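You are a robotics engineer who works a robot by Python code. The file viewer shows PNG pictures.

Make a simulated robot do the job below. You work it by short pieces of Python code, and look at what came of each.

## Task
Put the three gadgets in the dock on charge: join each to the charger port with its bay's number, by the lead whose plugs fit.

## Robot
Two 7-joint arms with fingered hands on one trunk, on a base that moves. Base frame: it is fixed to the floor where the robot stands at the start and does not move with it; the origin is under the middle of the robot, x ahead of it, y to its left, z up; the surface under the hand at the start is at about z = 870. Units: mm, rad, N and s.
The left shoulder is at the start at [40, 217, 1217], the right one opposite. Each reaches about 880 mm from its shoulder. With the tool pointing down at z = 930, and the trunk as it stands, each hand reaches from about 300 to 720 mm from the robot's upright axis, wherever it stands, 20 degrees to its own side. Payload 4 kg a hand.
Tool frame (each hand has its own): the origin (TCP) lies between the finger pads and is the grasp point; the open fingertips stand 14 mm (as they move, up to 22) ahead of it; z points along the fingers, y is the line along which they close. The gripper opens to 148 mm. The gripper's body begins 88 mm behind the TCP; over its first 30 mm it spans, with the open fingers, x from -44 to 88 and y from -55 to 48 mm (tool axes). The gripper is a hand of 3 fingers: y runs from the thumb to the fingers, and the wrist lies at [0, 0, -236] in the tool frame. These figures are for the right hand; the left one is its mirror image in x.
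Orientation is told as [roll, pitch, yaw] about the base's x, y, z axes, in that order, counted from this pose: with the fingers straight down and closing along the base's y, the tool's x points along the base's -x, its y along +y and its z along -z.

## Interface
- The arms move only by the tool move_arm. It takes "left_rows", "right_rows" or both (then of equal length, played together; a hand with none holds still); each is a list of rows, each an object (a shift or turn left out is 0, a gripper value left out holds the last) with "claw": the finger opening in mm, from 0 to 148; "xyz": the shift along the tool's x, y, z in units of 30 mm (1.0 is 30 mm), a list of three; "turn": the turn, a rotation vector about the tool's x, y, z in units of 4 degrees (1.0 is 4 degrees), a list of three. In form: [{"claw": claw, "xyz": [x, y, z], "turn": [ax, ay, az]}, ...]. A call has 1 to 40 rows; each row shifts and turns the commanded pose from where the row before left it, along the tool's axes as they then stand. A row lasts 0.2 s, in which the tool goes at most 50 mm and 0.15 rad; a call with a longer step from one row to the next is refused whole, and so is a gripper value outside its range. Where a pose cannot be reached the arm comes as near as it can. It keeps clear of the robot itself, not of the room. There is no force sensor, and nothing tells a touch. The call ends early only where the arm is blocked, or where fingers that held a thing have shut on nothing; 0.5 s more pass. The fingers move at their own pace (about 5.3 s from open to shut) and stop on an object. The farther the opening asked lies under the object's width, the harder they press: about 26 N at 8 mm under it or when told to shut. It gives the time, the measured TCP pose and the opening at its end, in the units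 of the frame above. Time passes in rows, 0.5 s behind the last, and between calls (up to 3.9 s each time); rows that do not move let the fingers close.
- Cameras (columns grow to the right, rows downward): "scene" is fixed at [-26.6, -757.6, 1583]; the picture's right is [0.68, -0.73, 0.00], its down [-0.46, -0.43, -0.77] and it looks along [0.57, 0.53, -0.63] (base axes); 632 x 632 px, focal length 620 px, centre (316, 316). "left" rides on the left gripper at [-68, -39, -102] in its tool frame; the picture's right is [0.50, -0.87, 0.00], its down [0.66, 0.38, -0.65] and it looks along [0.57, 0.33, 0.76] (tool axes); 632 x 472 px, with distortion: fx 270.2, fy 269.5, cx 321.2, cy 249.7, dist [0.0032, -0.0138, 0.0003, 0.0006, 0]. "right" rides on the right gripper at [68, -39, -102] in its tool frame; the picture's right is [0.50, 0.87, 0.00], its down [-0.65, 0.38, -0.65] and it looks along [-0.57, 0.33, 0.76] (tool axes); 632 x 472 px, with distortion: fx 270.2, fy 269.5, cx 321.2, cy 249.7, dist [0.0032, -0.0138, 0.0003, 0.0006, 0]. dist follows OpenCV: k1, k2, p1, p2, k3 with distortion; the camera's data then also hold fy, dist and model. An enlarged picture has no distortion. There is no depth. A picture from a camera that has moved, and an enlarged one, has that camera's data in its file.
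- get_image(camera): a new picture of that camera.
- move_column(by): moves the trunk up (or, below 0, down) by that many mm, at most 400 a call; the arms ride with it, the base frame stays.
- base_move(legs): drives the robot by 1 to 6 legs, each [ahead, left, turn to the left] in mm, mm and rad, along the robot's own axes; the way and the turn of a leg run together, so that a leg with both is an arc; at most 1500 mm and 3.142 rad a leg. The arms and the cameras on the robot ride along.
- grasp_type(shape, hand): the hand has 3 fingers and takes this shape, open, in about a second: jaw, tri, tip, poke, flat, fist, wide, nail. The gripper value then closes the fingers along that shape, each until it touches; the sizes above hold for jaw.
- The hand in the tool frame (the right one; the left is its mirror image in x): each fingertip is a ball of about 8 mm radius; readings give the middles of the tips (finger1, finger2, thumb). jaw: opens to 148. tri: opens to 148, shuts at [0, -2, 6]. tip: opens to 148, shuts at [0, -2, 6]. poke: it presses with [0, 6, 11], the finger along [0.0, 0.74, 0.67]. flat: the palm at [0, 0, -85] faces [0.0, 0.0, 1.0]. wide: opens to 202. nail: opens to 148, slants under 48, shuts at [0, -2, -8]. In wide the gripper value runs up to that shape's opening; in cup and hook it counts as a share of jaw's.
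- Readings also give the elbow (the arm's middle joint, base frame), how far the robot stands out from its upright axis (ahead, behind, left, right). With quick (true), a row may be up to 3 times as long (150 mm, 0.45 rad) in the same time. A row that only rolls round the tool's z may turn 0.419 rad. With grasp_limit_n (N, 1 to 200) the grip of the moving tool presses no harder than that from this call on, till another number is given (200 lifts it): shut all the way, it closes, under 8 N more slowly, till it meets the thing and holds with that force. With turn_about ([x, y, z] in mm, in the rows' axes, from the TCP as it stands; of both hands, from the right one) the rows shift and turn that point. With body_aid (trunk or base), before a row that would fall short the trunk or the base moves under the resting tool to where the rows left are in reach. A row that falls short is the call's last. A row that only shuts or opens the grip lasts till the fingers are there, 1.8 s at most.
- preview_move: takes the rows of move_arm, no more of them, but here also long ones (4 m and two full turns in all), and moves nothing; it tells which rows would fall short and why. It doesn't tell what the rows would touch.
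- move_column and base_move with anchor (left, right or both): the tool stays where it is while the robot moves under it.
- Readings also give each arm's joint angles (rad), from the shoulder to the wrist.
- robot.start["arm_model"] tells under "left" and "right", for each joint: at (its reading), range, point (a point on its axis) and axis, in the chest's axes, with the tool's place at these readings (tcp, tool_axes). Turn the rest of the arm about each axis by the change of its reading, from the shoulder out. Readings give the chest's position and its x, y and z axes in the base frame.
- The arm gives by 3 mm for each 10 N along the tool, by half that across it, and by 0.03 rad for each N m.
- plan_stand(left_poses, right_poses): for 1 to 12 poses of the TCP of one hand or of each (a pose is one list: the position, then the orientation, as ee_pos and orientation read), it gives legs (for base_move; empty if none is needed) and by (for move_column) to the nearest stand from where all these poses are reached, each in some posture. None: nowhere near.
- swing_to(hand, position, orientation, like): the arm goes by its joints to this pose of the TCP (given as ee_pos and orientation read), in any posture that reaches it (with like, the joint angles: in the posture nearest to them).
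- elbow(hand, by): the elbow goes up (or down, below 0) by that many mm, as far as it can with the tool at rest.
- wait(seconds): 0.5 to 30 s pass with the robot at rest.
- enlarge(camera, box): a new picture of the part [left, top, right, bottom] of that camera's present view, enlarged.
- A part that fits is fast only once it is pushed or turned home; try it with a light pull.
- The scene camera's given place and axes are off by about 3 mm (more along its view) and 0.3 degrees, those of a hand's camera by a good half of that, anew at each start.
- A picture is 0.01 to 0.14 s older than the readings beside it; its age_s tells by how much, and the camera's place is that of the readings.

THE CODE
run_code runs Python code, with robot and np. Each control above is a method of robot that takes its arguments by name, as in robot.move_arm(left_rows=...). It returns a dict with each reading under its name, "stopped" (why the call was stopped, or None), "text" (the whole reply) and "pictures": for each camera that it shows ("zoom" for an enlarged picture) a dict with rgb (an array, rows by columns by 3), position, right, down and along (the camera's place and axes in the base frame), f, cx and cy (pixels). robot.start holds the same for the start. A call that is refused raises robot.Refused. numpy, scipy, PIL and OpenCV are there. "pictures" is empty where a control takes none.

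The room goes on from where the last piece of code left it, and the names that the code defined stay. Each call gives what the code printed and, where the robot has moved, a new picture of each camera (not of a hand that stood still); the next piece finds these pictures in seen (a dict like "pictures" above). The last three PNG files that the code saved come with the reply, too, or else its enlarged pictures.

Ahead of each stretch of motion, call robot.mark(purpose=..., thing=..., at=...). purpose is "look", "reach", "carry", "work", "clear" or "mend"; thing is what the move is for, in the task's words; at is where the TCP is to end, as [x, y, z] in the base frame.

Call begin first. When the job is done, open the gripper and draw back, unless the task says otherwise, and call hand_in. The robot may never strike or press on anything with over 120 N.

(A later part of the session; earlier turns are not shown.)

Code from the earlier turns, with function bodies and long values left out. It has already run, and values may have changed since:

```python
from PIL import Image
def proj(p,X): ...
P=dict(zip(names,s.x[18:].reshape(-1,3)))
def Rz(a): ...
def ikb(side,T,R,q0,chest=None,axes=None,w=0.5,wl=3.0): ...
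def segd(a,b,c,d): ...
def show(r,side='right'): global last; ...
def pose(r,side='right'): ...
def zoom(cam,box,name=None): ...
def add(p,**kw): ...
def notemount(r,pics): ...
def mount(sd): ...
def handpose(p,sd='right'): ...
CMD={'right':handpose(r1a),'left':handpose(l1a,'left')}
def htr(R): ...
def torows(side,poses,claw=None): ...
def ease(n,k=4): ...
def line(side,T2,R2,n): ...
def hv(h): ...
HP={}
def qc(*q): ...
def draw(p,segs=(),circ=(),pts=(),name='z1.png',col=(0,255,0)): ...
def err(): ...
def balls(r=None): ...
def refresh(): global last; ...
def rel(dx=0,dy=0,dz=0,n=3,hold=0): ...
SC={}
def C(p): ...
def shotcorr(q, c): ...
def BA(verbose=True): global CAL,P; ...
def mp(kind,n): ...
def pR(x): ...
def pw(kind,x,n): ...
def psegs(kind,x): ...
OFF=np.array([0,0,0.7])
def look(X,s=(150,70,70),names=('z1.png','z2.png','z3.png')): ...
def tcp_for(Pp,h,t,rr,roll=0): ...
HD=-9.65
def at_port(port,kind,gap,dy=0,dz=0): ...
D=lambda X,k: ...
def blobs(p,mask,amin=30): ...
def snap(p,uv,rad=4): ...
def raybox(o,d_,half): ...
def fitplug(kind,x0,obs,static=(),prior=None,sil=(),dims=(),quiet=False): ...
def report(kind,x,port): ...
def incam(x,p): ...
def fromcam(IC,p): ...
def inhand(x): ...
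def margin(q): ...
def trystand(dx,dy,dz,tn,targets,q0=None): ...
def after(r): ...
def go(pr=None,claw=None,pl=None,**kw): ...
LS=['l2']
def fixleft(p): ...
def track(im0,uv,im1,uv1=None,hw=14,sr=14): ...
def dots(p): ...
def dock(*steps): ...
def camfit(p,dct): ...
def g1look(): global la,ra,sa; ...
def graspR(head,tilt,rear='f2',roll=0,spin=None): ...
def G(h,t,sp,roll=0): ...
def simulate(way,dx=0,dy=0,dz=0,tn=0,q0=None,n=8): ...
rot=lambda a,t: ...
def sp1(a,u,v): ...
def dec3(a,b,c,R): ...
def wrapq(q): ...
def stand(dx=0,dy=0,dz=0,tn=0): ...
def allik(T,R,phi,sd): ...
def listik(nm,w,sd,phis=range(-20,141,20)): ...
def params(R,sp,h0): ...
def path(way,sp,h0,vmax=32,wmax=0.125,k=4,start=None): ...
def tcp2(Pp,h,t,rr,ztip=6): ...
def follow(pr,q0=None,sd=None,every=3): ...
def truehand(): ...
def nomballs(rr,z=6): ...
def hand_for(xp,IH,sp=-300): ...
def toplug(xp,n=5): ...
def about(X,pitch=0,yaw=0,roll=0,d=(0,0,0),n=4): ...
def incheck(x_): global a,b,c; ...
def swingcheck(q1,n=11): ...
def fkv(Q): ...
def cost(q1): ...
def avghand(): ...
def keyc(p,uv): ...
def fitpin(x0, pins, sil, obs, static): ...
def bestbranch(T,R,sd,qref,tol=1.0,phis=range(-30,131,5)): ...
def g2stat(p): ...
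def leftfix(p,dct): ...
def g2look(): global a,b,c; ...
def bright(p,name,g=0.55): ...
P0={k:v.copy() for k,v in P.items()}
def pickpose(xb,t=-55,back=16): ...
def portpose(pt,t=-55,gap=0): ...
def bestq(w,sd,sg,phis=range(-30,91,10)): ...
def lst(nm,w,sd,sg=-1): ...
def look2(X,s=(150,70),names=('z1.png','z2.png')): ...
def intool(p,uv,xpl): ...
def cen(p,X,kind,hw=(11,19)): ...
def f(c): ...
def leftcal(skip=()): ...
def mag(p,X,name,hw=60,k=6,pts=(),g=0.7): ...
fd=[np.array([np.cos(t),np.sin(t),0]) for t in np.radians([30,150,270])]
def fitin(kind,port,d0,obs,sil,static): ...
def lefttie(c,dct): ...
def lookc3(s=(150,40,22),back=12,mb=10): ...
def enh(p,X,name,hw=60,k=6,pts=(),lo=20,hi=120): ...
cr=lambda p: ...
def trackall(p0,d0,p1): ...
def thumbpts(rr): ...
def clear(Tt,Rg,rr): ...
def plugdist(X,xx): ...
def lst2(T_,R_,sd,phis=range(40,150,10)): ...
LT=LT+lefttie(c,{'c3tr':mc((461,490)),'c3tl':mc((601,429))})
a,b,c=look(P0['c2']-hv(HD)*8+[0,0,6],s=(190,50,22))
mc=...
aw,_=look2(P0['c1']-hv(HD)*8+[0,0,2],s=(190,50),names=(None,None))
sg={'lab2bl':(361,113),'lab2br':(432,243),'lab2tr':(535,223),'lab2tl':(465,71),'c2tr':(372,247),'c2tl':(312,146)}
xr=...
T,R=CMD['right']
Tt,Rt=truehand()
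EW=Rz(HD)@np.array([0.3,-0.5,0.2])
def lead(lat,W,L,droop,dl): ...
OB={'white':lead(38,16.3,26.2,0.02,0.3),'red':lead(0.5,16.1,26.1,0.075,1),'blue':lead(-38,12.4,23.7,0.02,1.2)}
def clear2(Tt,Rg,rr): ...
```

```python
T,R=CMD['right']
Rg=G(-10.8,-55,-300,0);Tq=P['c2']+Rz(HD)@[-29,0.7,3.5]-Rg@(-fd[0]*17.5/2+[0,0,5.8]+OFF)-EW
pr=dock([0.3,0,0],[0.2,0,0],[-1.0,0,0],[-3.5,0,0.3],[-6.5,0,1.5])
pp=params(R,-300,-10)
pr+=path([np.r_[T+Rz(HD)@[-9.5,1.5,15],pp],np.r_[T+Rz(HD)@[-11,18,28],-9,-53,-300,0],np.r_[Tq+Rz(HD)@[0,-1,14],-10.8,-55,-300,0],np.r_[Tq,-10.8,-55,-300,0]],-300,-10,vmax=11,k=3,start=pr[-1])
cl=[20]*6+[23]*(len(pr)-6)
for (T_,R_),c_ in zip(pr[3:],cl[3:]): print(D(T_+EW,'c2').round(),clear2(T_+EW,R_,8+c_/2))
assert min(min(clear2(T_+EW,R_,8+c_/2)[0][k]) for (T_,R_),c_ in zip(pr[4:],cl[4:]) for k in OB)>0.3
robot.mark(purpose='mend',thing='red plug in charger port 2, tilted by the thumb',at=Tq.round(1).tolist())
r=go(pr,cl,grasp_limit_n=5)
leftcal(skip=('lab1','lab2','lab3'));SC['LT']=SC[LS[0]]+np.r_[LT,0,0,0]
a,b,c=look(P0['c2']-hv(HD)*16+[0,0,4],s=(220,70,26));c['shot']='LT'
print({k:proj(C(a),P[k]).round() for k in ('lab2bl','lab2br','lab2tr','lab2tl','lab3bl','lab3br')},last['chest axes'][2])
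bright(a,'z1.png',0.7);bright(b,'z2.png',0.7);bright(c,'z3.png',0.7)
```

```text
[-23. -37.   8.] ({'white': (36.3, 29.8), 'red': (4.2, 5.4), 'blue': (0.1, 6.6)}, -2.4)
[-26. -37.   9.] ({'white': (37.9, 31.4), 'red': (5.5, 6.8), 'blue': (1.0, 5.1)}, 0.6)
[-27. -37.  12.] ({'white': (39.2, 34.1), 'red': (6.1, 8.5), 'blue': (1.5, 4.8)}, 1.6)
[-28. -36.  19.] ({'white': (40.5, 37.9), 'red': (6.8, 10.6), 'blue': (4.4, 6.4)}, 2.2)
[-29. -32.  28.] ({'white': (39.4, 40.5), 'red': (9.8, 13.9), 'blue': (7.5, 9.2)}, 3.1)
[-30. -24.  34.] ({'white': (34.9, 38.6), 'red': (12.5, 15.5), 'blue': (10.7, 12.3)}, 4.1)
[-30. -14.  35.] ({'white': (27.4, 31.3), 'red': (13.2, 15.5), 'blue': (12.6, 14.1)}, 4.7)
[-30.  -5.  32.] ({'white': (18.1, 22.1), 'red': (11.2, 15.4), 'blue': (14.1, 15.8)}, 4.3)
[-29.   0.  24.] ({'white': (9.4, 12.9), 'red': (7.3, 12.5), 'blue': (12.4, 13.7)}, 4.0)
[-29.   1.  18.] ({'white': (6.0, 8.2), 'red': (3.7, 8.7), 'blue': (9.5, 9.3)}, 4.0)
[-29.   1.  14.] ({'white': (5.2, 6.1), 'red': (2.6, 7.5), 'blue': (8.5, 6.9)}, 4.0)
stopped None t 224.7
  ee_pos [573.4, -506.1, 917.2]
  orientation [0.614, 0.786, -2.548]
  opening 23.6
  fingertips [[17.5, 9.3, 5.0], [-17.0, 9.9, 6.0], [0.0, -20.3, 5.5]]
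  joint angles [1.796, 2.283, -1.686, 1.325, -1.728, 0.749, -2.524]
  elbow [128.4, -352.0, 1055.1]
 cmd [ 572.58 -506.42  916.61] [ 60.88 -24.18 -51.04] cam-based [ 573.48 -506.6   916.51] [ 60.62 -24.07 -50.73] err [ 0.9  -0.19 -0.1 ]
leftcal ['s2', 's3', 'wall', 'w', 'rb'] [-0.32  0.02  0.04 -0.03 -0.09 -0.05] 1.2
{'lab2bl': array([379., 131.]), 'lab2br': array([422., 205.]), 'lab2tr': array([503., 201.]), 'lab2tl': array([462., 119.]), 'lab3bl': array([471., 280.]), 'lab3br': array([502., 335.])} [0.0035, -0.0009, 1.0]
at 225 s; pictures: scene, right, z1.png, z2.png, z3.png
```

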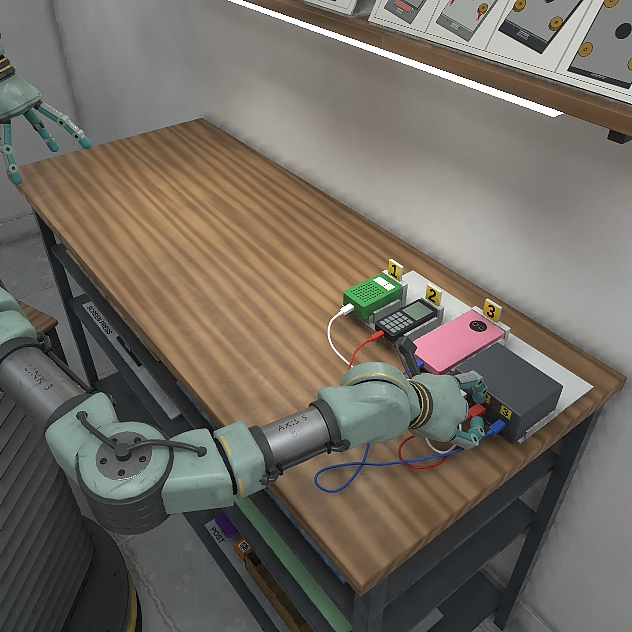

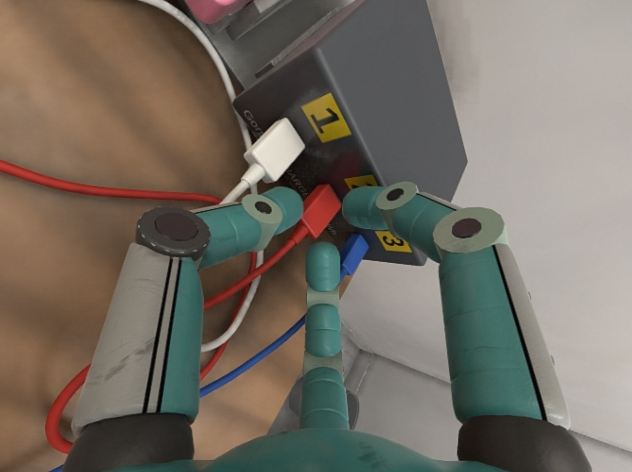

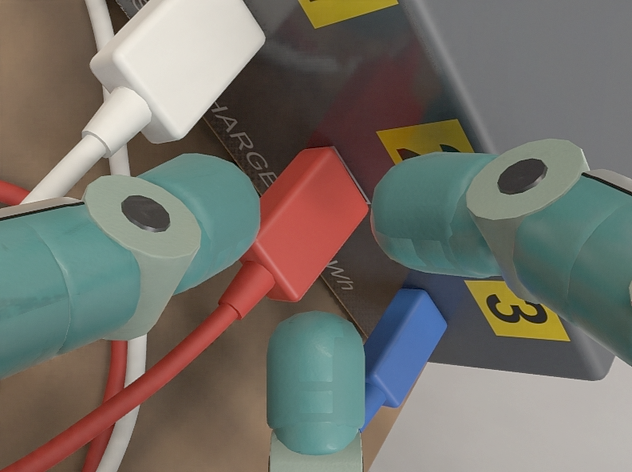

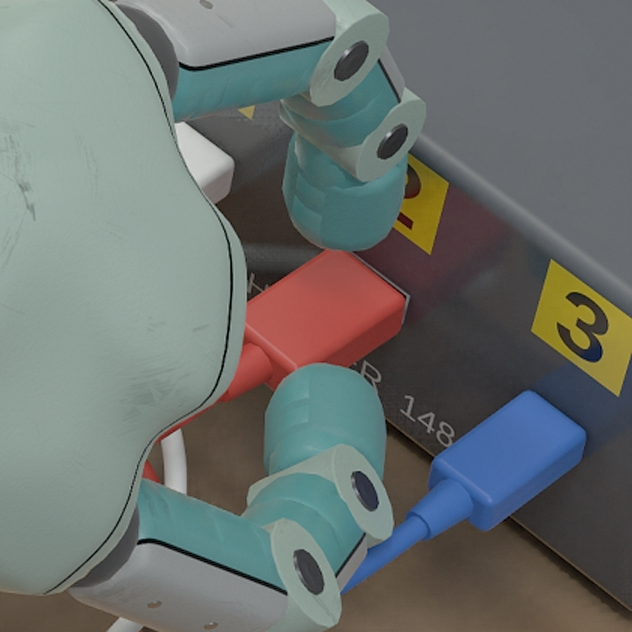

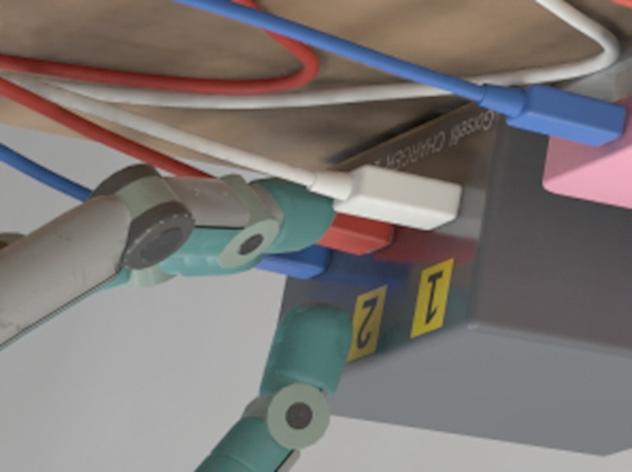

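```python
camfit(a,{'lab2bl':(376,132),'lab2tl':(458,119),'c2tl':(334,146),'c2tr':(371,204)})
Tt,Rt=truehand();tp=[Tt+Rt@(d*19.8+[0,0,6]+OFF) for d in fd];print([D(t,'c2') for t in tp])
mid=D(Tt+Rt@(-fd[0]*17.5/2+[0,0,5.8]+OFF),'c2');dv=np.array([-21.5,0.6,-0.2])-mid;print(mid,dv)
assert 5<dv[0]<9 and abs(dv[1])<2 and -6<dv[2]<-2
fr_=[(0.2,0.5,0.35,23),(0.42,1,0.75,23),(0.55,1,0.95,22),(0.7,1,1,12),(0.9,1,1,12),(1,1,1,12),(1,1,1,12),(1,1,1,12)]
pr=dock(*[dv*np.array(f_[:3]) for f_ in fr_])
robot.mark(purpose='mend',thing='red plug pressed home again in charger port 2',at=pr[-1][0].round(1).tolist())
r=go(pr,[f_[3] for f_ in fr_],grasp_limit_n=7)
leftcal(skip=('lab1','lab2','lab3'));SC['LT']=SC[LS[0]]+np.r_[LT,0,0,0]
a,b,c=look(P0['c2']-hv(HD)*10,s=(150,40,22));c['shot']='LT'
print(last['chest axes'][2])
bright(a,'z1.png',0.6);bright(b,'z2.png',0.6);bright(c,'z3.png',0.6)
```

```text
camfit 4 3.0 [ 0.09 -0.09  0.55]
[array([-11.67,   0.71,  26.93]), array([-29.22, -16.03,   2.67]), array([-28.45,  18.26,   2.71])]
[-28.33   1.1    3.74] [ 6.83 -0.5  -3.94]
stopped None t 226.3
  ee_pos [578.3, -507.7, 913.1]
  orientation [0.617, 0.786, -2.547]
  opening 14.0
  fingertips [[5.1, 3.1, 1.7], [-12.2, 10.2, 5.4], [0.2, -13.7, 6.3]]
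  joint angles [1.808, 2.269, -1.702, 1.304, -1.724, 0.738, -2.529]
  elbow [129.6, -349.6, 1051.5]
 cmd [ 579.24 -508.06  912.67] [ 60.88 -24.18 -51.04] cam-based [ 578.15 -507.17  913.  ] [ 60.58 -23.95 -50.89] err [-1.08  0.89  0.34]
leftcal ['s2', 's3', 'wall', 'w', 'rb'] [-0.06 -0.28 -0.58 -0.2  -0.44 -0.11] 6.5
[0.0028, -0.0008, 1.0]
at 226 s; pictures: scene, right, z1.png, z2.png, z3.png
```

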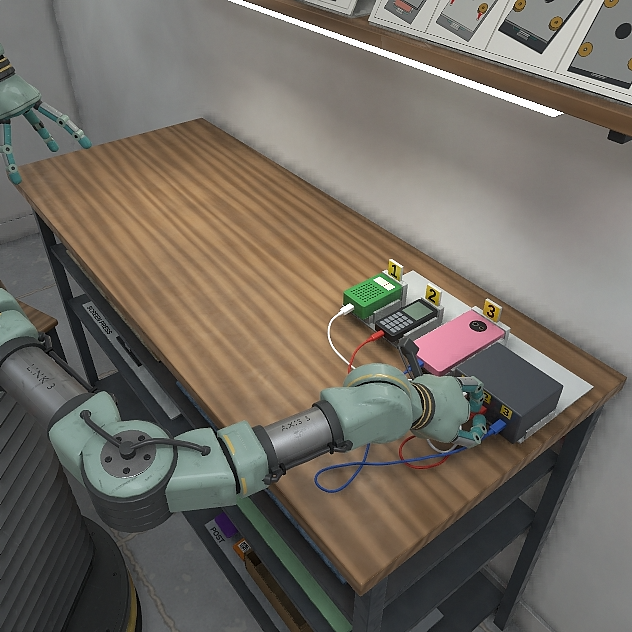

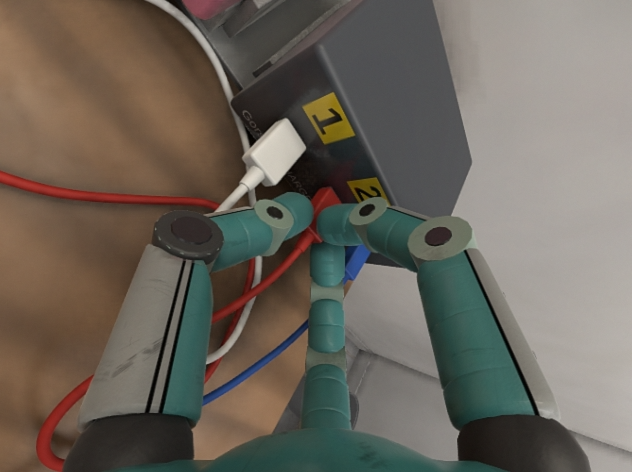

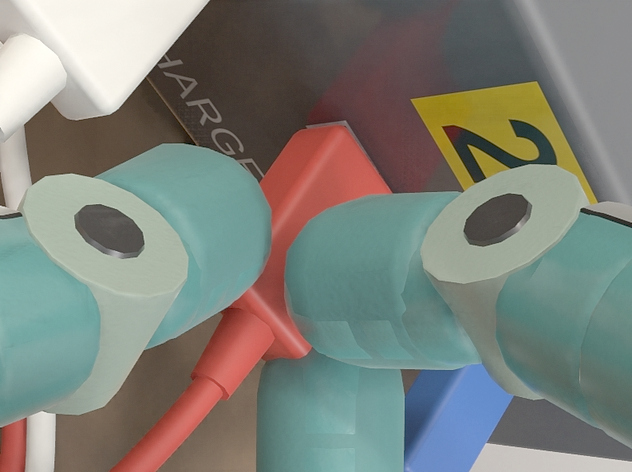

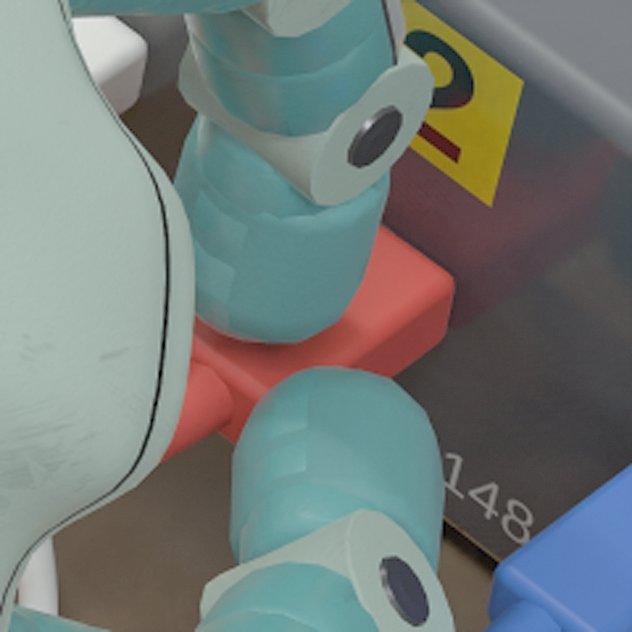

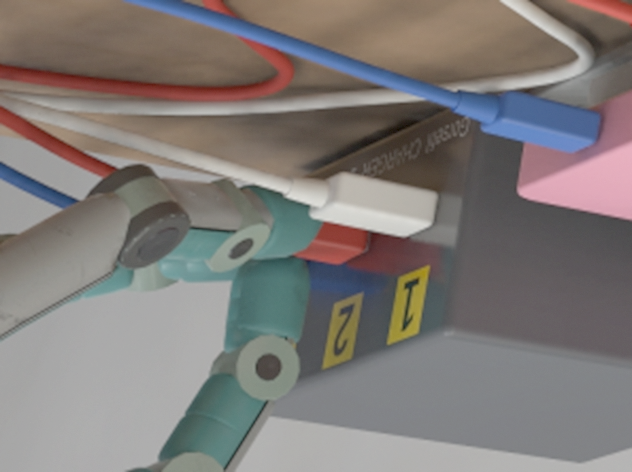

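```python
a0,b0,c0=look(P0['c2'],s=(110,50,50))
pr=dock([1.2,0,0.4],[2.4,0,0.8],[3.2,0,1.0],[3.2,0,1.0])
robot.mark(purpose='work',thing='red lead plug in charger port 2: press home',at=[float(v) for v in pr[-1][0]])
go(pr,12,grasp_limit_n=10)
print(last['chest axes'][2],last['right_opening'],last['right_ee_pos'],last['right_fingertips'])
a,b,c=look(P0['c2'],s=(110,50,50))
```

```text
stopped None t 227.5
  ee_pos [578.7, -509.4, 914.3]
  orientation [0.616, 0.785, -2.55]
  opening 14.5
  fingertips [[3.6, 1.9, -0.2], [-12.3, 9.5, 5.5], [0.2, -13.7, 6.3]]
  joint angles [1.808, 2.262, -1.7, 1.29, -1.717, 0.744, -2.539]
  elbow [136.5, -347.7, 1053.8]
 cmd [ 582.39 -508.6   913.67] [ 60.88 -24.18 -51.04] cam-based [ 577.88 -509.65  912.5 ] [ 60.43 -24.08 -50.64] err [-4.51 -1.05 -1.17]
[0.0023, -0.0005, 1.0] 14.5 [578.7, -509.4, 914.3] [[3.6, 1.9, -0.2], [-12.3, 9.5, 5.5], [0.2, -13.7, 6.3]]
at 228 s; pictures: scene, z1.png, z2.png, z3.png
```

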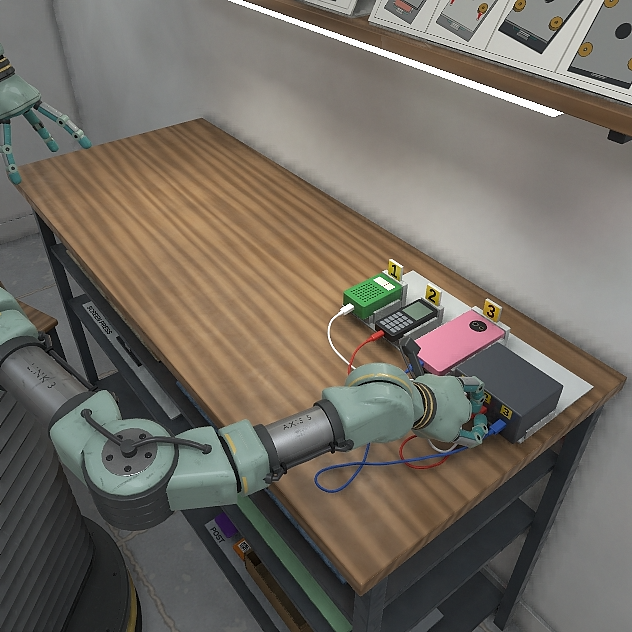

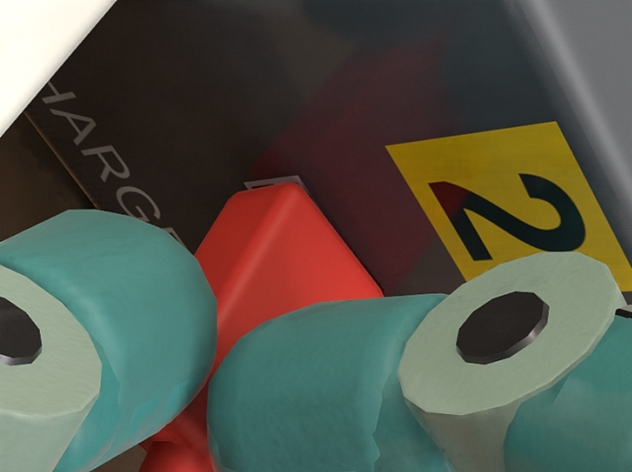

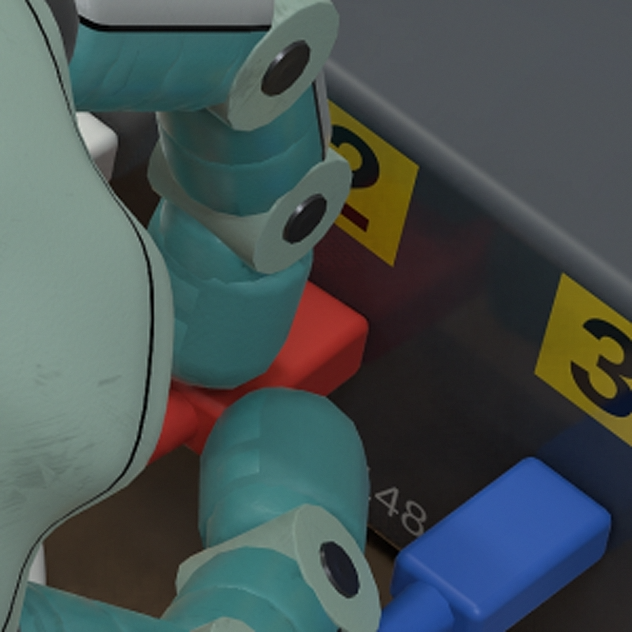

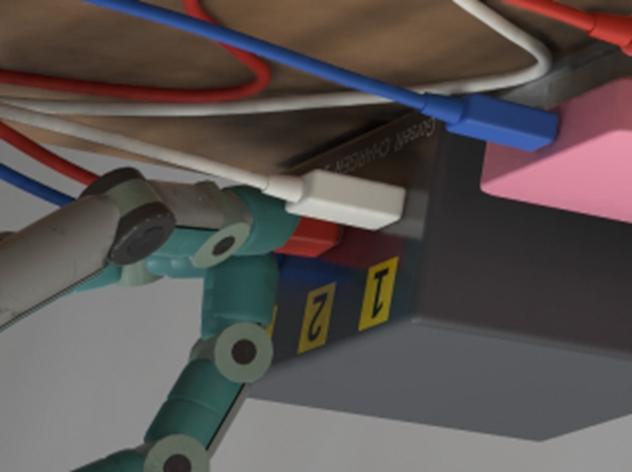

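```python
Image.fromarray(np.hstack([a0['rgb'],a['rgb']])).save('z1.png')
Image.fromarray(np.hstack([b0['rgb'],b['rgb']])).save('z2.png')
Image.fromarray(np.hstack([c0['rgb'],c['rgb']])).save('z3.png')
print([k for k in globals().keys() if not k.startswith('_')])
```

```text
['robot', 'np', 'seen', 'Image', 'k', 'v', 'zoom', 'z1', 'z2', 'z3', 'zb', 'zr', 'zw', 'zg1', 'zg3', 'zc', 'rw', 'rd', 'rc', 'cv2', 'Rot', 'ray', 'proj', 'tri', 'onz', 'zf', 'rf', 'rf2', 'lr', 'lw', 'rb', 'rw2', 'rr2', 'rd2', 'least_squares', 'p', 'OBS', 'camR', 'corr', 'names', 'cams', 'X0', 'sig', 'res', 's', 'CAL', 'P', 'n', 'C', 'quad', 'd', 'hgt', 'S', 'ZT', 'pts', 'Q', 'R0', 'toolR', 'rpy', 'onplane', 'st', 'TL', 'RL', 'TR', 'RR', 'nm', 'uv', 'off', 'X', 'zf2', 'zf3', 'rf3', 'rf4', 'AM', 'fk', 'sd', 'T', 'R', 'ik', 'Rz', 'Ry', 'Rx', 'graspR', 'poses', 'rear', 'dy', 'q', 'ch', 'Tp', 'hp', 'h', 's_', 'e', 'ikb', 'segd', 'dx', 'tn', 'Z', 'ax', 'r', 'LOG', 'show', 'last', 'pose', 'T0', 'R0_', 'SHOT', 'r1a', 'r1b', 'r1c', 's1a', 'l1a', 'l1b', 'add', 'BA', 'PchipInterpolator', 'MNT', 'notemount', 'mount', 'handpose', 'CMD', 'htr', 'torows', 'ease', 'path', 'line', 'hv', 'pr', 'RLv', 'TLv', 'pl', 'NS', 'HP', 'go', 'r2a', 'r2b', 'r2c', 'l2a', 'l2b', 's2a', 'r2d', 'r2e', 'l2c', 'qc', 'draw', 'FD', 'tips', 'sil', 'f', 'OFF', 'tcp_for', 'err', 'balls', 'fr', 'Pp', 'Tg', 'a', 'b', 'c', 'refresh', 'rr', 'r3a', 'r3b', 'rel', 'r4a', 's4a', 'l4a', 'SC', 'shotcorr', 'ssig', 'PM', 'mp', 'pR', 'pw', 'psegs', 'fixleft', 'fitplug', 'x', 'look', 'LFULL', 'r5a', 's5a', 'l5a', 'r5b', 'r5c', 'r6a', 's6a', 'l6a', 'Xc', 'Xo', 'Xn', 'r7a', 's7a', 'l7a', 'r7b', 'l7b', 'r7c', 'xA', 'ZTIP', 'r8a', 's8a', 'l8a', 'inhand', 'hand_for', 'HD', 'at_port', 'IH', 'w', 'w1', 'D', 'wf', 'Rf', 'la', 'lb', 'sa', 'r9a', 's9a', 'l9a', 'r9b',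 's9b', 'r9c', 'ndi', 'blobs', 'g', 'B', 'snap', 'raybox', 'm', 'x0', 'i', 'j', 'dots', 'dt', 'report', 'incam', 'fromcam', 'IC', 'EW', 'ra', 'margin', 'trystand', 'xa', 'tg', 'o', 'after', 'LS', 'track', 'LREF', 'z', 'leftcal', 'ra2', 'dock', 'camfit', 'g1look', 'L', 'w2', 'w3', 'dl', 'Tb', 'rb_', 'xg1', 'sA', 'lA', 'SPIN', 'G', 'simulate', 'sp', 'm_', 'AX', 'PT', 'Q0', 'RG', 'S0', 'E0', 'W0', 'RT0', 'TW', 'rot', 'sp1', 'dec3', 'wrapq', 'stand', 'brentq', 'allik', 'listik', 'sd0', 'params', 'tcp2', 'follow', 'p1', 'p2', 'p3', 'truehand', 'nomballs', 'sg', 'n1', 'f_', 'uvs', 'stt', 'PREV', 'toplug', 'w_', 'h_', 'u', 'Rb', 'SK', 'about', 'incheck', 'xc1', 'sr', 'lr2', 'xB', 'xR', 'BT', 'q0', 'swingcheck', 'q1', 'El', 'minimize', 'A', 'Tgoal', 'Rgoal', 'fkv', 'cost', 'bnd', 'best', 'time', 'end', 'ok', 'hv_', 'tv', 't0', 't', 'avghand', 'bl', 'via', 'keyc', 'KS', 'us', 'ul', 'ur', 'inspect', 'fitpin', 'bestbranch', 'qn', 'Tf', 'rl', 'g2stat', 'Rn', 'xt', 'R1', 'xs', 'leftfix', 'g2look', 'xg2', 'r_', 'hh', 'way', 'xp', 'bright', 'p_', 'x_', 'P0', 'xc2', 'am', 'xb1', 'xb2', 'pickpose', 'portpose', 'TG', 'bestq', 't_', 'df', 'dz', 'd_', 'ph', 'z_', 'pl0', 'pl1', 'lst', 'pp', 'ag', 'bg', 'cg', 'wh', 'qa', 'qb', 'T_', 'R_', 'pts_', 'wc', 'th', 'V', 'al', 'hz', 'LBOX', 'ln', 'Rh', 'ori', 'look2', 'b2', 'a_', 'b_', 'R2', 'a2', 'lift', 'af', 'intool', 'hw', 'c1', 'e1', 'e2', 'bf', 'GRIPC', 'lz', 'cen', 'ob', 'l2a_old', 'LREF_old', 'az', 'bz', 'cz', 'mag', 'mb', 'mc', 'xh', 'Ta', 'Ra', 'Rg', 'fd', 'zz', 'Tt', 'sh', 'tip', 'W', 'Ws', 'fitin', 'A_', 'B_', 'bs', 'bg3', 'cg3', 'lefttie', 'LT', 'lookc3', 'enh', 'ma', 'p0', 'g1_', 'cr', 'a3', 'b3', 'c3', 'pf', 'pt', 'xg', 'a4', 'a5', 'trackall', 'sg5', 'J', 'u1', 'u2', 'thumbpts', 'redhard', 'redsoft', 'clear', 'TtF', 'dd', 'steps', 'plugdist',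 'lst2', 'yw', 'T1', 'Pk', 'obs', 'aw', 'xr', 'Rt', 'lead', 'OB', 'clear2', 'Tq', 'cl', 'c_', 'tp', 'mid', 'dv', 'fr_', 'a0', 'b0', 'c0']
at 228 s; pictures: z1.png, z2.png, z3.png
```

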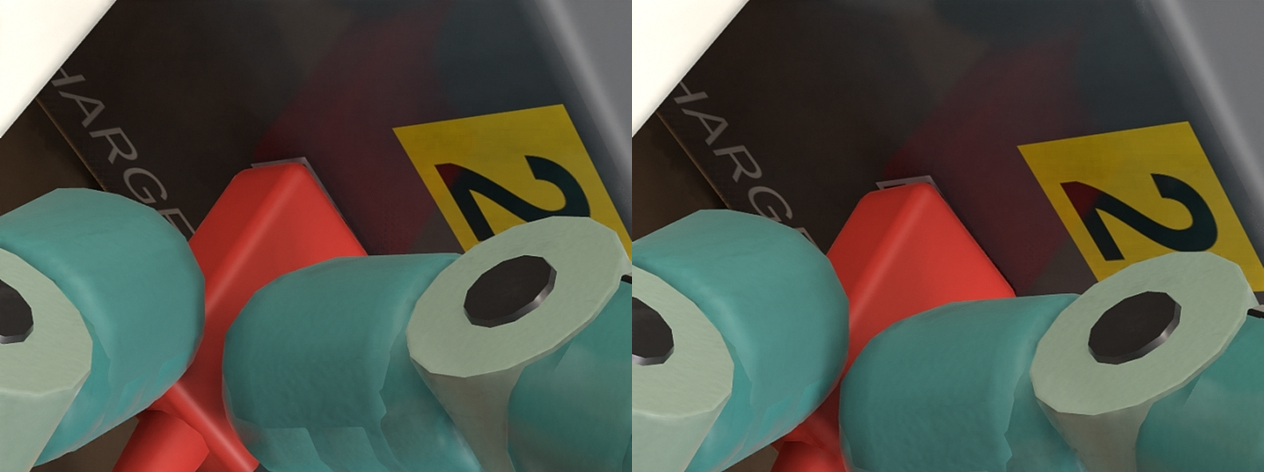

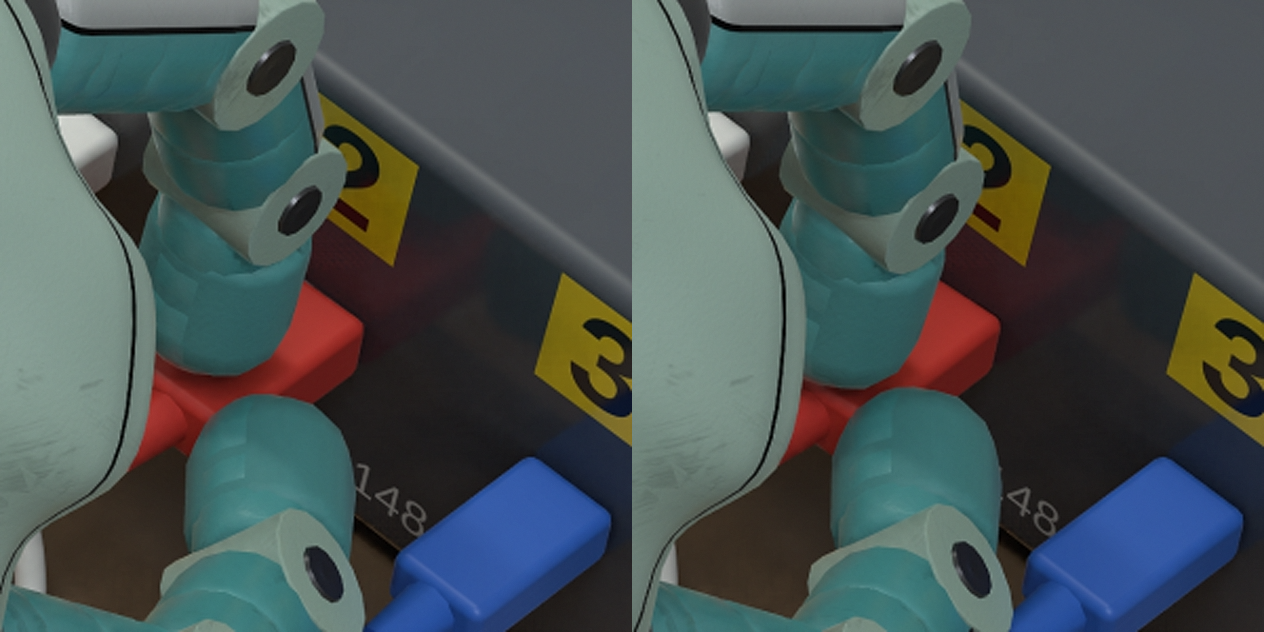

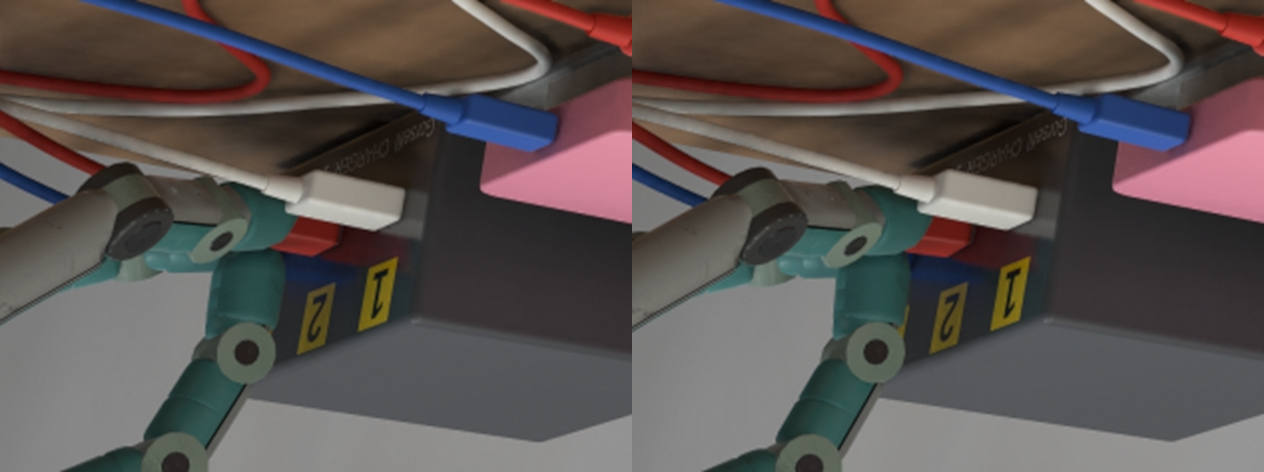

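```python
print([k for k in P.keys()])
print(P['c2'],P0['c2'])
a1,b1,c1_=look(P0['c2']-hv(HD)*6,s=(106,36,40))
```

```text
['g1', 'g2', 'g3', 'c1', 'c2', 'lab1', 'lab2', 'dotA', 'dotB', 'dotC', 'dotD', 'plateC', 'wA_rel', 'wS_rel', 'rA_rel', 'rB_rel', 'rA_b1', 'rA_b2', 'wA_b1', 'wA_b2', 'wS_b1', 'wS_b2', 'rB_tip', 'b1_rel', 'b2_rel', 'b1_b1', 'b1_b2', 'b2_b1', 'b2_b2', 'Rtd', 'Rtm', 'Rf1d', 'c3', 'lab3', 'Rtd2', 'Rtm2', 'wS_f1', 'wS_f2', 'wA_f1', 'wA_f2', 'd00', 'd01', 'd02', 'd03', 'd04', 'd05', 'd06', 'd07', 'd10', 'd11', 'd12', 'd13', 'd14', 'd15', 'd16', 'd17', 'd20', 'd21', 'd22', 'd23', 'd24', 'd25', 'd26', 'd27', 'd30', 'd31', 'd32', 'd33', 'd34', 'd35', 'd36', 'd37', 'd40', 'd41', 'd42', 'd43', 'd44', 'd45', 'd46', 'd47', 'd50', 'd51', 'd52', 'd53', 'd54', 'd55', 'd56', 'd57', 'd60', 'd61', 'd62', 'd63', 'd64', 'd65', 'd66', 'd67', 'lab1bl', 'lab1br', 'lab1tr', 'lab1tl', 'lab2bl', 'lab2br', 'lab2tr', 'lab2tl', 'lab3bl', 'lab3br', 'lab3tr', 'lab3tl', 'c1bl', 'c1br', 'c1tr', 'c1tl', 'c2bl', 'c2br', 'c2tr', 'c2tl', 'c3bl', 'c3br', 'c3tr', 'c3tl', 'g3bl', 'g3br', 'g3tr', 'g3tl', 'k00', 'k10', 'k20', 'k01', 'k11', 'k21', 'k22', 'B1f1', 'B1f2', 'B1rel']
[ 601.57 -512.57  902.41] [ 601.57 -512.57  902.41]
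at 228 s; pictures: z1.png, z2.png, z3.png
```

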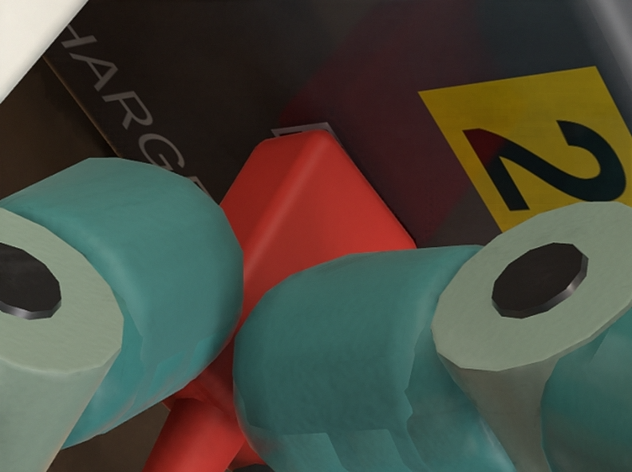

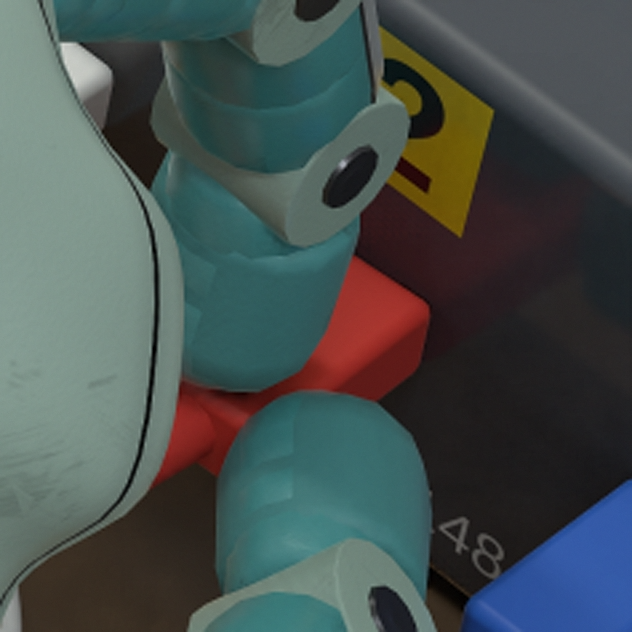

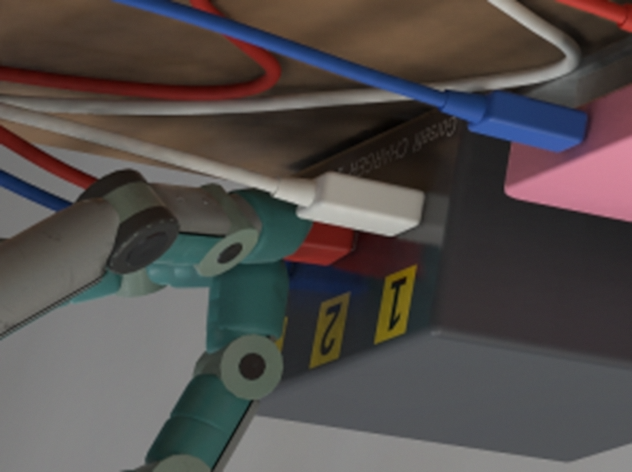

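```python
for n in ['lab2bl','lab2br','lab2tr','lab2tl','c2bl','c2tl','c2tr','c2br']:
    print(n,D(P[n],'c2'),proj(C(a1),P[n]),proj(C(b1),P[n]))
```

```text
lab2bl [ 0.5   8.68 14.13] [427.63  86.66] [313.87 131.54]
lab2br [ 0.5  -8.69 13.96] [521.34 247.  ] [460.38 243.48]
lab2tr [ 0.5  -8.97 30.94] [699.48 240.22] [495.82 116.19]
lab2tl [ 0.5   8.46 31.03] [610.64  62.31] [346.56   4.64]
c2bl [ 0.    7.05 -3.35] [279.42 127.89] [292.54 273.79]
c2tl [0.   7.05 3.35] [335.45 120.32] [304.45 224.49]
c2tr [-0.   -7.05  3.35] [414.58 242.61] [422.57 314.44]
c2br [-0.   -7.05 -3.35] [359.09 245.85] [410.   363.79]
at 228 s; pictures: none, as the robot has not moved
```

```python
x=fitplug('A2',np.array([601.8,-512.6,902.4,-6,0,0.]),[],static=[(a1,{'lab2bl':(419,92),'lab2tl':(596,67),'c2bl':(271.5,130),'c2tl':(327,123)})],prior=np.array([2,2,2,8,8,3.]),
 sil=[(a1,[(228,190),(240,169),(252,150),(280,136),(300,133),(345,152),(365,178),(385,204),(402,227)]),
      (b1,[(375,270),(395,284),(412,296),(427,330),(424,355),(405,380),(392,391),(170,474),(183,468)])])
print(D(x[:3],'c2'),x[3]-HD)
print('tip',D(pw('A2',x,'tip'),'c2'),'rear',D(pw('A2',x,'rear'),'c2'))
draw(a1,psegs('A2',x),name='z1.png');draw(b1,psegs('A2',x),name='z2.png')
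```

```text
plug [ 601.71 -512.69  903.43   -4.07   -7.16   -1.43] sd [0.08 0.09 0.13 0.85 0.63 1.26] cost 47.1 {}
 res [-1.3  0.3  1.9 -2.8  2.   1.8  0.4 -0.7 -1.5  1.5  1.2  0.9  1.3 -0.4  0.5 -1.   6.2 -3.5] shot [ 0.3  0.1  1.8 -0.2  0.1  0.3]
[ 0.16 -0.09  1.02] 5.58347880196434
tip [8.95 0.77 2.13] rear [-25.59  -2.61  -2.23]
at 228 s; pictures: z1.png, z2.png
```

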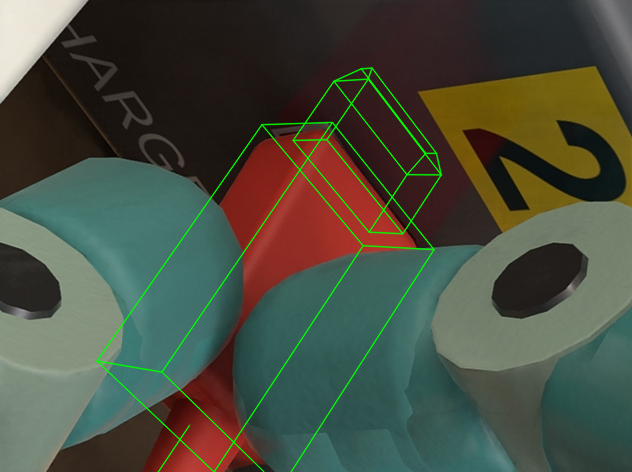

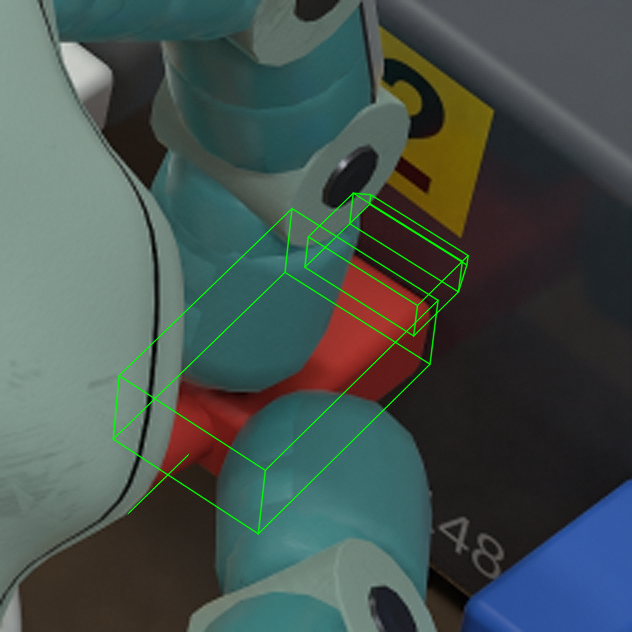

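```python
x=fitplug('A2',np.array([601.8,-512.6,902.4,-6,0,0.]),[],static=[(a1,{'lab2bl':(419,92),'lab2tl':(596,67),'c2bl':(271.5,130),'c2tl':(327,123)})],prior=np.array([2,2,2,8,8,3.]),
 sil=[(a1,[(228,190),(240,169),(252,150),(280,136),(300,133),(345,152),(365,178),(385,204),(402,227)]),
      (b1,[(375,270),(395,284),(412,296),(427,330),(424,355),(405,380),(392,391),(205,466),(212,472)])])
print(D(x[:3],'c2'),x[3]-HD)
print('tip',D(pw('A2',x,'tip'),'c2'),'rear',D(pw('A2',x,'rear'),'c2'))
draw(a1,psegs('A2',x),name='z1.png');draw(b1,psegs('A2',x),name='z2.png')
Th,Rh=HP['right']
for t_ in last['right_fingertips']: print(D(Th+Rh@(np.array(t_)+OFF),'c2'), pR(x).T@(Th+Rh@(np.array(t_)+OFF)-x[:3]))
```

```text
plug [ 601.72 -512.87  902.72   -6.16    1.74   -2.29] sd [0.08 0.1  0.11 0.91 0.49 1.14] cost 11.0 {}
 res [ 0.3 -0.1 -0.3  0.3  0.  -0.1 -0.6 -0.8 -0.8  1.1  1.1  1.   0.7  0.7 -0.5 -0.5 -0.3 -0. ] shot [ 0.5  0.   1.7 -0.2  0.2  0.5]
[ 0.2  -0.27  0.31] 3.492118961093114
tip [9.08 0.27 0.04] rear [-25.82  -1.86   1.11]
[-21.08  -1.01  13.11] [-21.66   0.07  12.16]
[-22.57 -15.5    1.68] [-23.68 -13.83   0.09]
[-21.7   10.83   0.6 ] [-21.18  12.42   0.13]
at 228 s; pictures: z1.png, z2.png
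```

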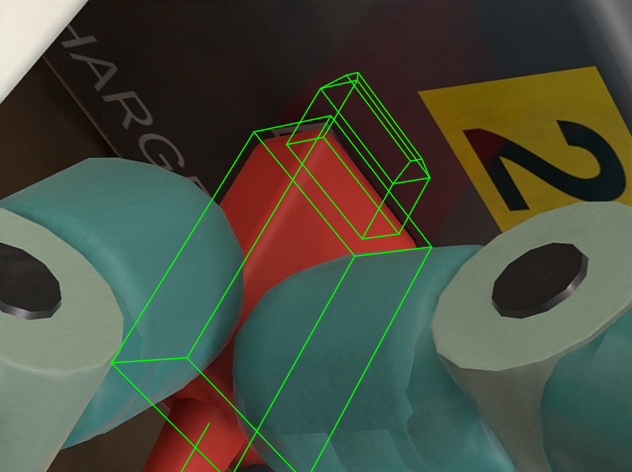

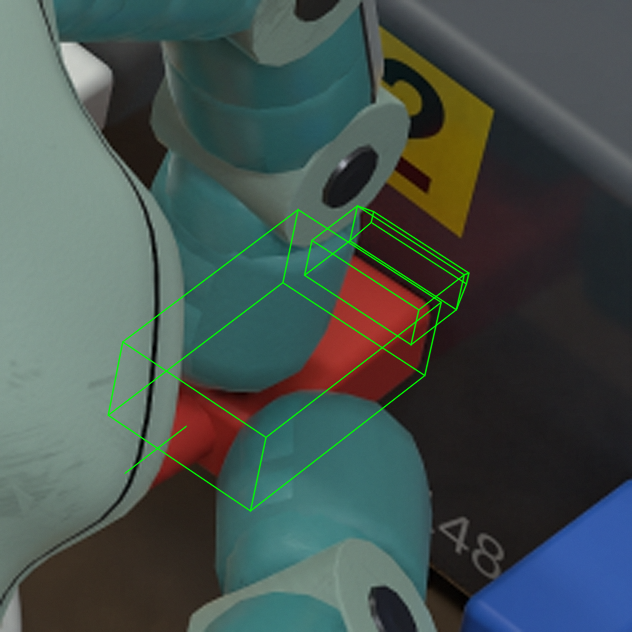

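```python
pr=dock([0.2,0.9,-0.2],[0.5,1.8,-0.4],[0.5,1.8,-0.4])
robot.mark(purpose='work',thing='red lead plug in charger port 2: press home square',at=[float(v) for v in pr[-1][0]])
go(pr,12)
print(last['chest axes'][2],last['right_opening'],last['right_ee_pos'],last['right_fingertips'])
a,b,c=look(P0['c2']-hv(HD)*6,s=(106,36,40))
```

```text
stopped None t 228.4
  ee_pos [577.9, -508.4, 912.6]
  orientation [0.618, 0.785, -2.55]
  opening 14.4
  fingertips [[3.6, 1.9, -0.2], [-12.3, 9.5, 5.5], [0.5, -14.1, 5.0]]
  joint angles [1.805, 2.262, -1.702, 1.299, -1.726, 0.738, -2.524]
  elbow [133.3, -347.5, 1055.3]
 cmd [ 583.19 -506.91  913.27] [ 60.88 -24.18 -51.04] cam-based [ 578.45 -507.43  913.17] [ 60.48 -23.97 -50.78] err [-4.73 -0.52 -0.1 ]
[0.0023, -0.0007, 1.0] 14.4 [577.9, -508.4, 912.6] [[3.6, 1.9, -0.2], [-12.3, 9.5, 5.5], [0.5, -14.1, 5.0]]
at 228 s; pictures: scene, z1.png, z2.png, z3.png
```

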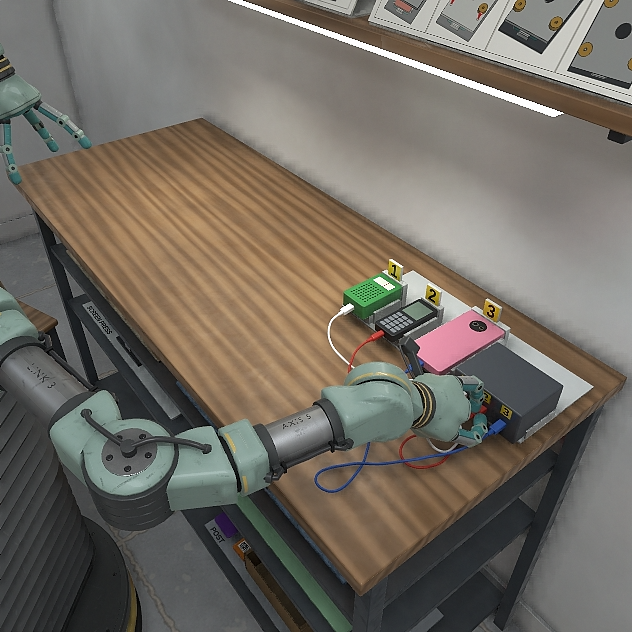

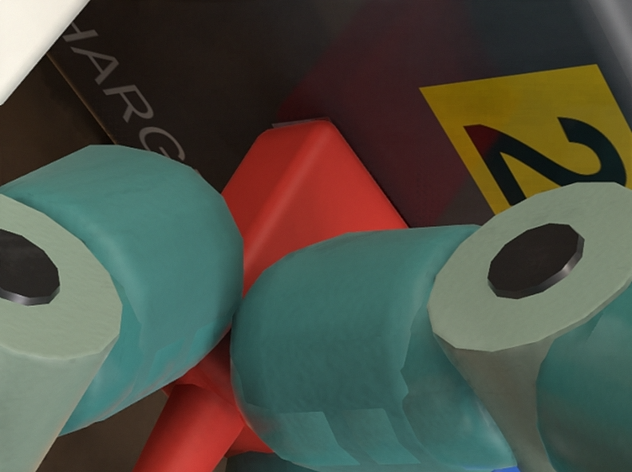

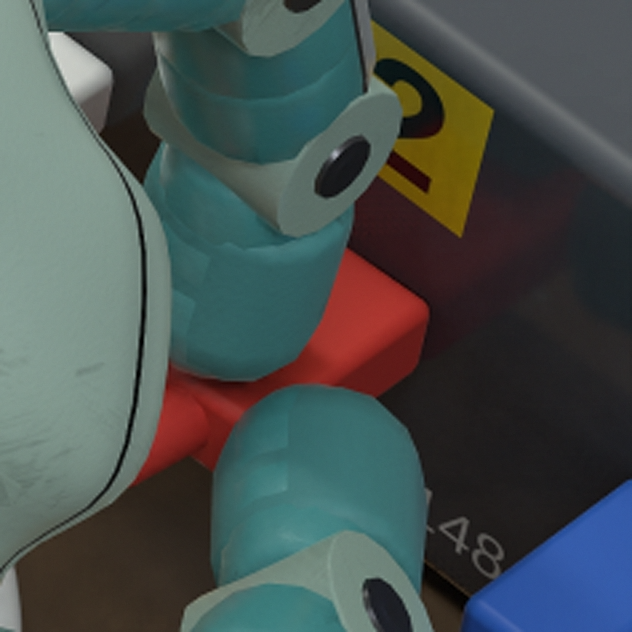

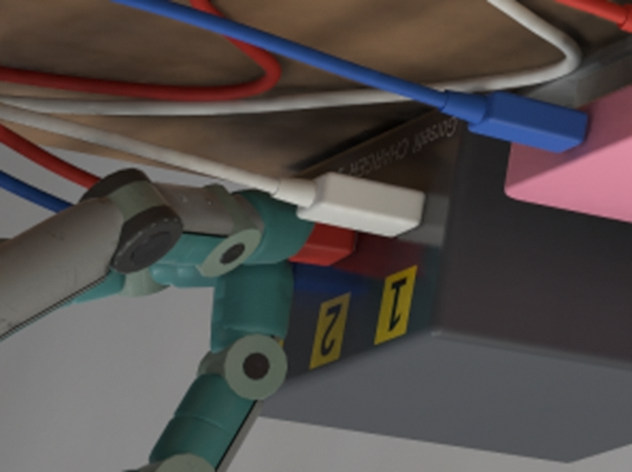

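```python
aH,bH,cH=a,b,c
x=fitplug('A2',np.array([602,-512.4,902.4,-9,0,0.]),[],static=[(a,{'lab2bl':(419.5,87.5),'lab2tl':(597,65),'c2bl':(272,123.5)})],prior=np.array([2,2,2,8,8,3.]),
 sil=[(a,[(230,178),(242,159),(254,142),(283,127),(303,123),(345,142),(365,170),(385,197),(402,220)]),
      (b,[(365,262),(390,280),(412,296),(427,330),(424,355),(405,376),(392,386),(198,460),(207,467)])])
print(D(x[:3],'c2'),x[3]-HD)
print('tip',D(pw('A2',x,'tip'),'c2'),'rear',D(pw('A2',x,'rear'),'c2'))
print(Rz(HD).T@(err()-EW))
for k_,v_ in OB.items(): print(k_,[ (np.round(q_,1).tolist(),s_) for q_,s_ in v_[1][::3]])
```

```text
plug [ 602.03 -512.82  902.67   -8.05    1.74   -2.01] sd [0.09 0.1  0.11 0.95 0.5  1.14] cost 16.6 {}
 res [-1.3 -1.2 -1.2  1.9  1.9 -1.3 -1.3 -1.1 -1.   0.9  0.9  0.9  0.7  0.8 -0.8 -0.7  0.  -0.3] shot [-0.6 -0.9  1.4 -0.5 -0.   0.4]
[ 0.5  -0.16  0.26] 1.596485708091837
tip [ 9.39  0.08 -0.01] rear [-25.55  -0.89   1.05]
[-4.88 -0.81 -0.3 ]
white [([-35.2, 38.0, -0.7], 2.0), ([-47.2, 38.3, -3.2], 2.0), ([-59.2, 39.0, -6.2], 2.0), ([-71.2, 39.8, -9.2], 2.0), ([-83.2, 41.2, -13.1], 2.0), ([-95.2, 43.1, -17.7], 2.0)]
red [([-35.1, 0.5, -2.6], 2.0), ([-47.1, 1.5, -5.1], 2.0), ([-59.1, 4.0, -8.1], 2.0), ([-71.1, 6.5, -11.1], 2.0), ([-83.1, 11.2, -15.0], 2.0), ([-95.1, 17.5, -19.6], 2.0)]
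blue [([-32.7, -38.0, -0.7], 2.0), ([-44.7, -36.8, -3.1], 2.0), ([-56.7, -33.8, -6.1], 2.0), ([-68.7, -30.8, -9.1], 2.0), ([-80.7, -25.2, -13.0], 2.0), ([-92.7, -17.6, -17.7], 2.0)]
at 228 s; pictures: none, as the robot has not moved
```

```python
pr=dock([-1.6,0,-0.2],[-3.8,-0.1,-0.5],[-5.8,-0.2,-0.7],[-7.0,-0.2,-0.8],[-7.0,-0.2,-0.8])
robot.mark(purpose='work',thing='red lead plug in charger port 2: light pull',at=[float(v) for v in pr[-1][0]])
go(pr,12,grasp_limit_n=7)
print(last['chest axes'][2],last['right_opening'],last['right_ee_pos'],last['right_fingertips'])
print(Rz(HD).T@(err()-EW))
a,b,c=look(P0['c2']-hv(HD)*6,s=(106,36,40))
Image.fromarray(np.hstack([aH['rgb'],a['rgb']])).save('z1.png')
Image.fromarray(np.hstack([bH['rgb'],b['rgb']])).save('z2.png')
Image.fromarray(np.hstack([cH['rgb'],c['rgb']])).save('z3.png')
```

```text
stopped None t 230.0
  ee_pos [577.3, -505.5, 913.3]
  orientation [0.623, 0.783, -2.542]
  opening 15.0
  fingertips [[8.6, 4.9, 4.2], [-12.9, 10.1, 6.3], [-0.2, -14.7, 6.7]]
  joint angles [1.819, 2.278, -1.696, 1.319, -1.747, 0.747, -2.522]
  elbow [132.5, -349.8, 1051.8]
 cmd [ 576.25 -505.93  912.47] [ 60.88 -24.18 -51.04] cam-based [ 578.22 -507.2   911.68] [ 60.8  -24.06 -51.15] err [ 1.97 -1.27 -0.79]
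[0.0038, -0.001, 1.0] 15.0 [577.3, -505.5, 913.3] [[8.6, 4.9, 4.2], [-12.9, 10.1, 6.3], [-0.2, -14.7, 6.7]]
[ 1.85 -0.42 -0.99]
at 230 s; pictures: scene, z1.png, z2.png, z3.png
```

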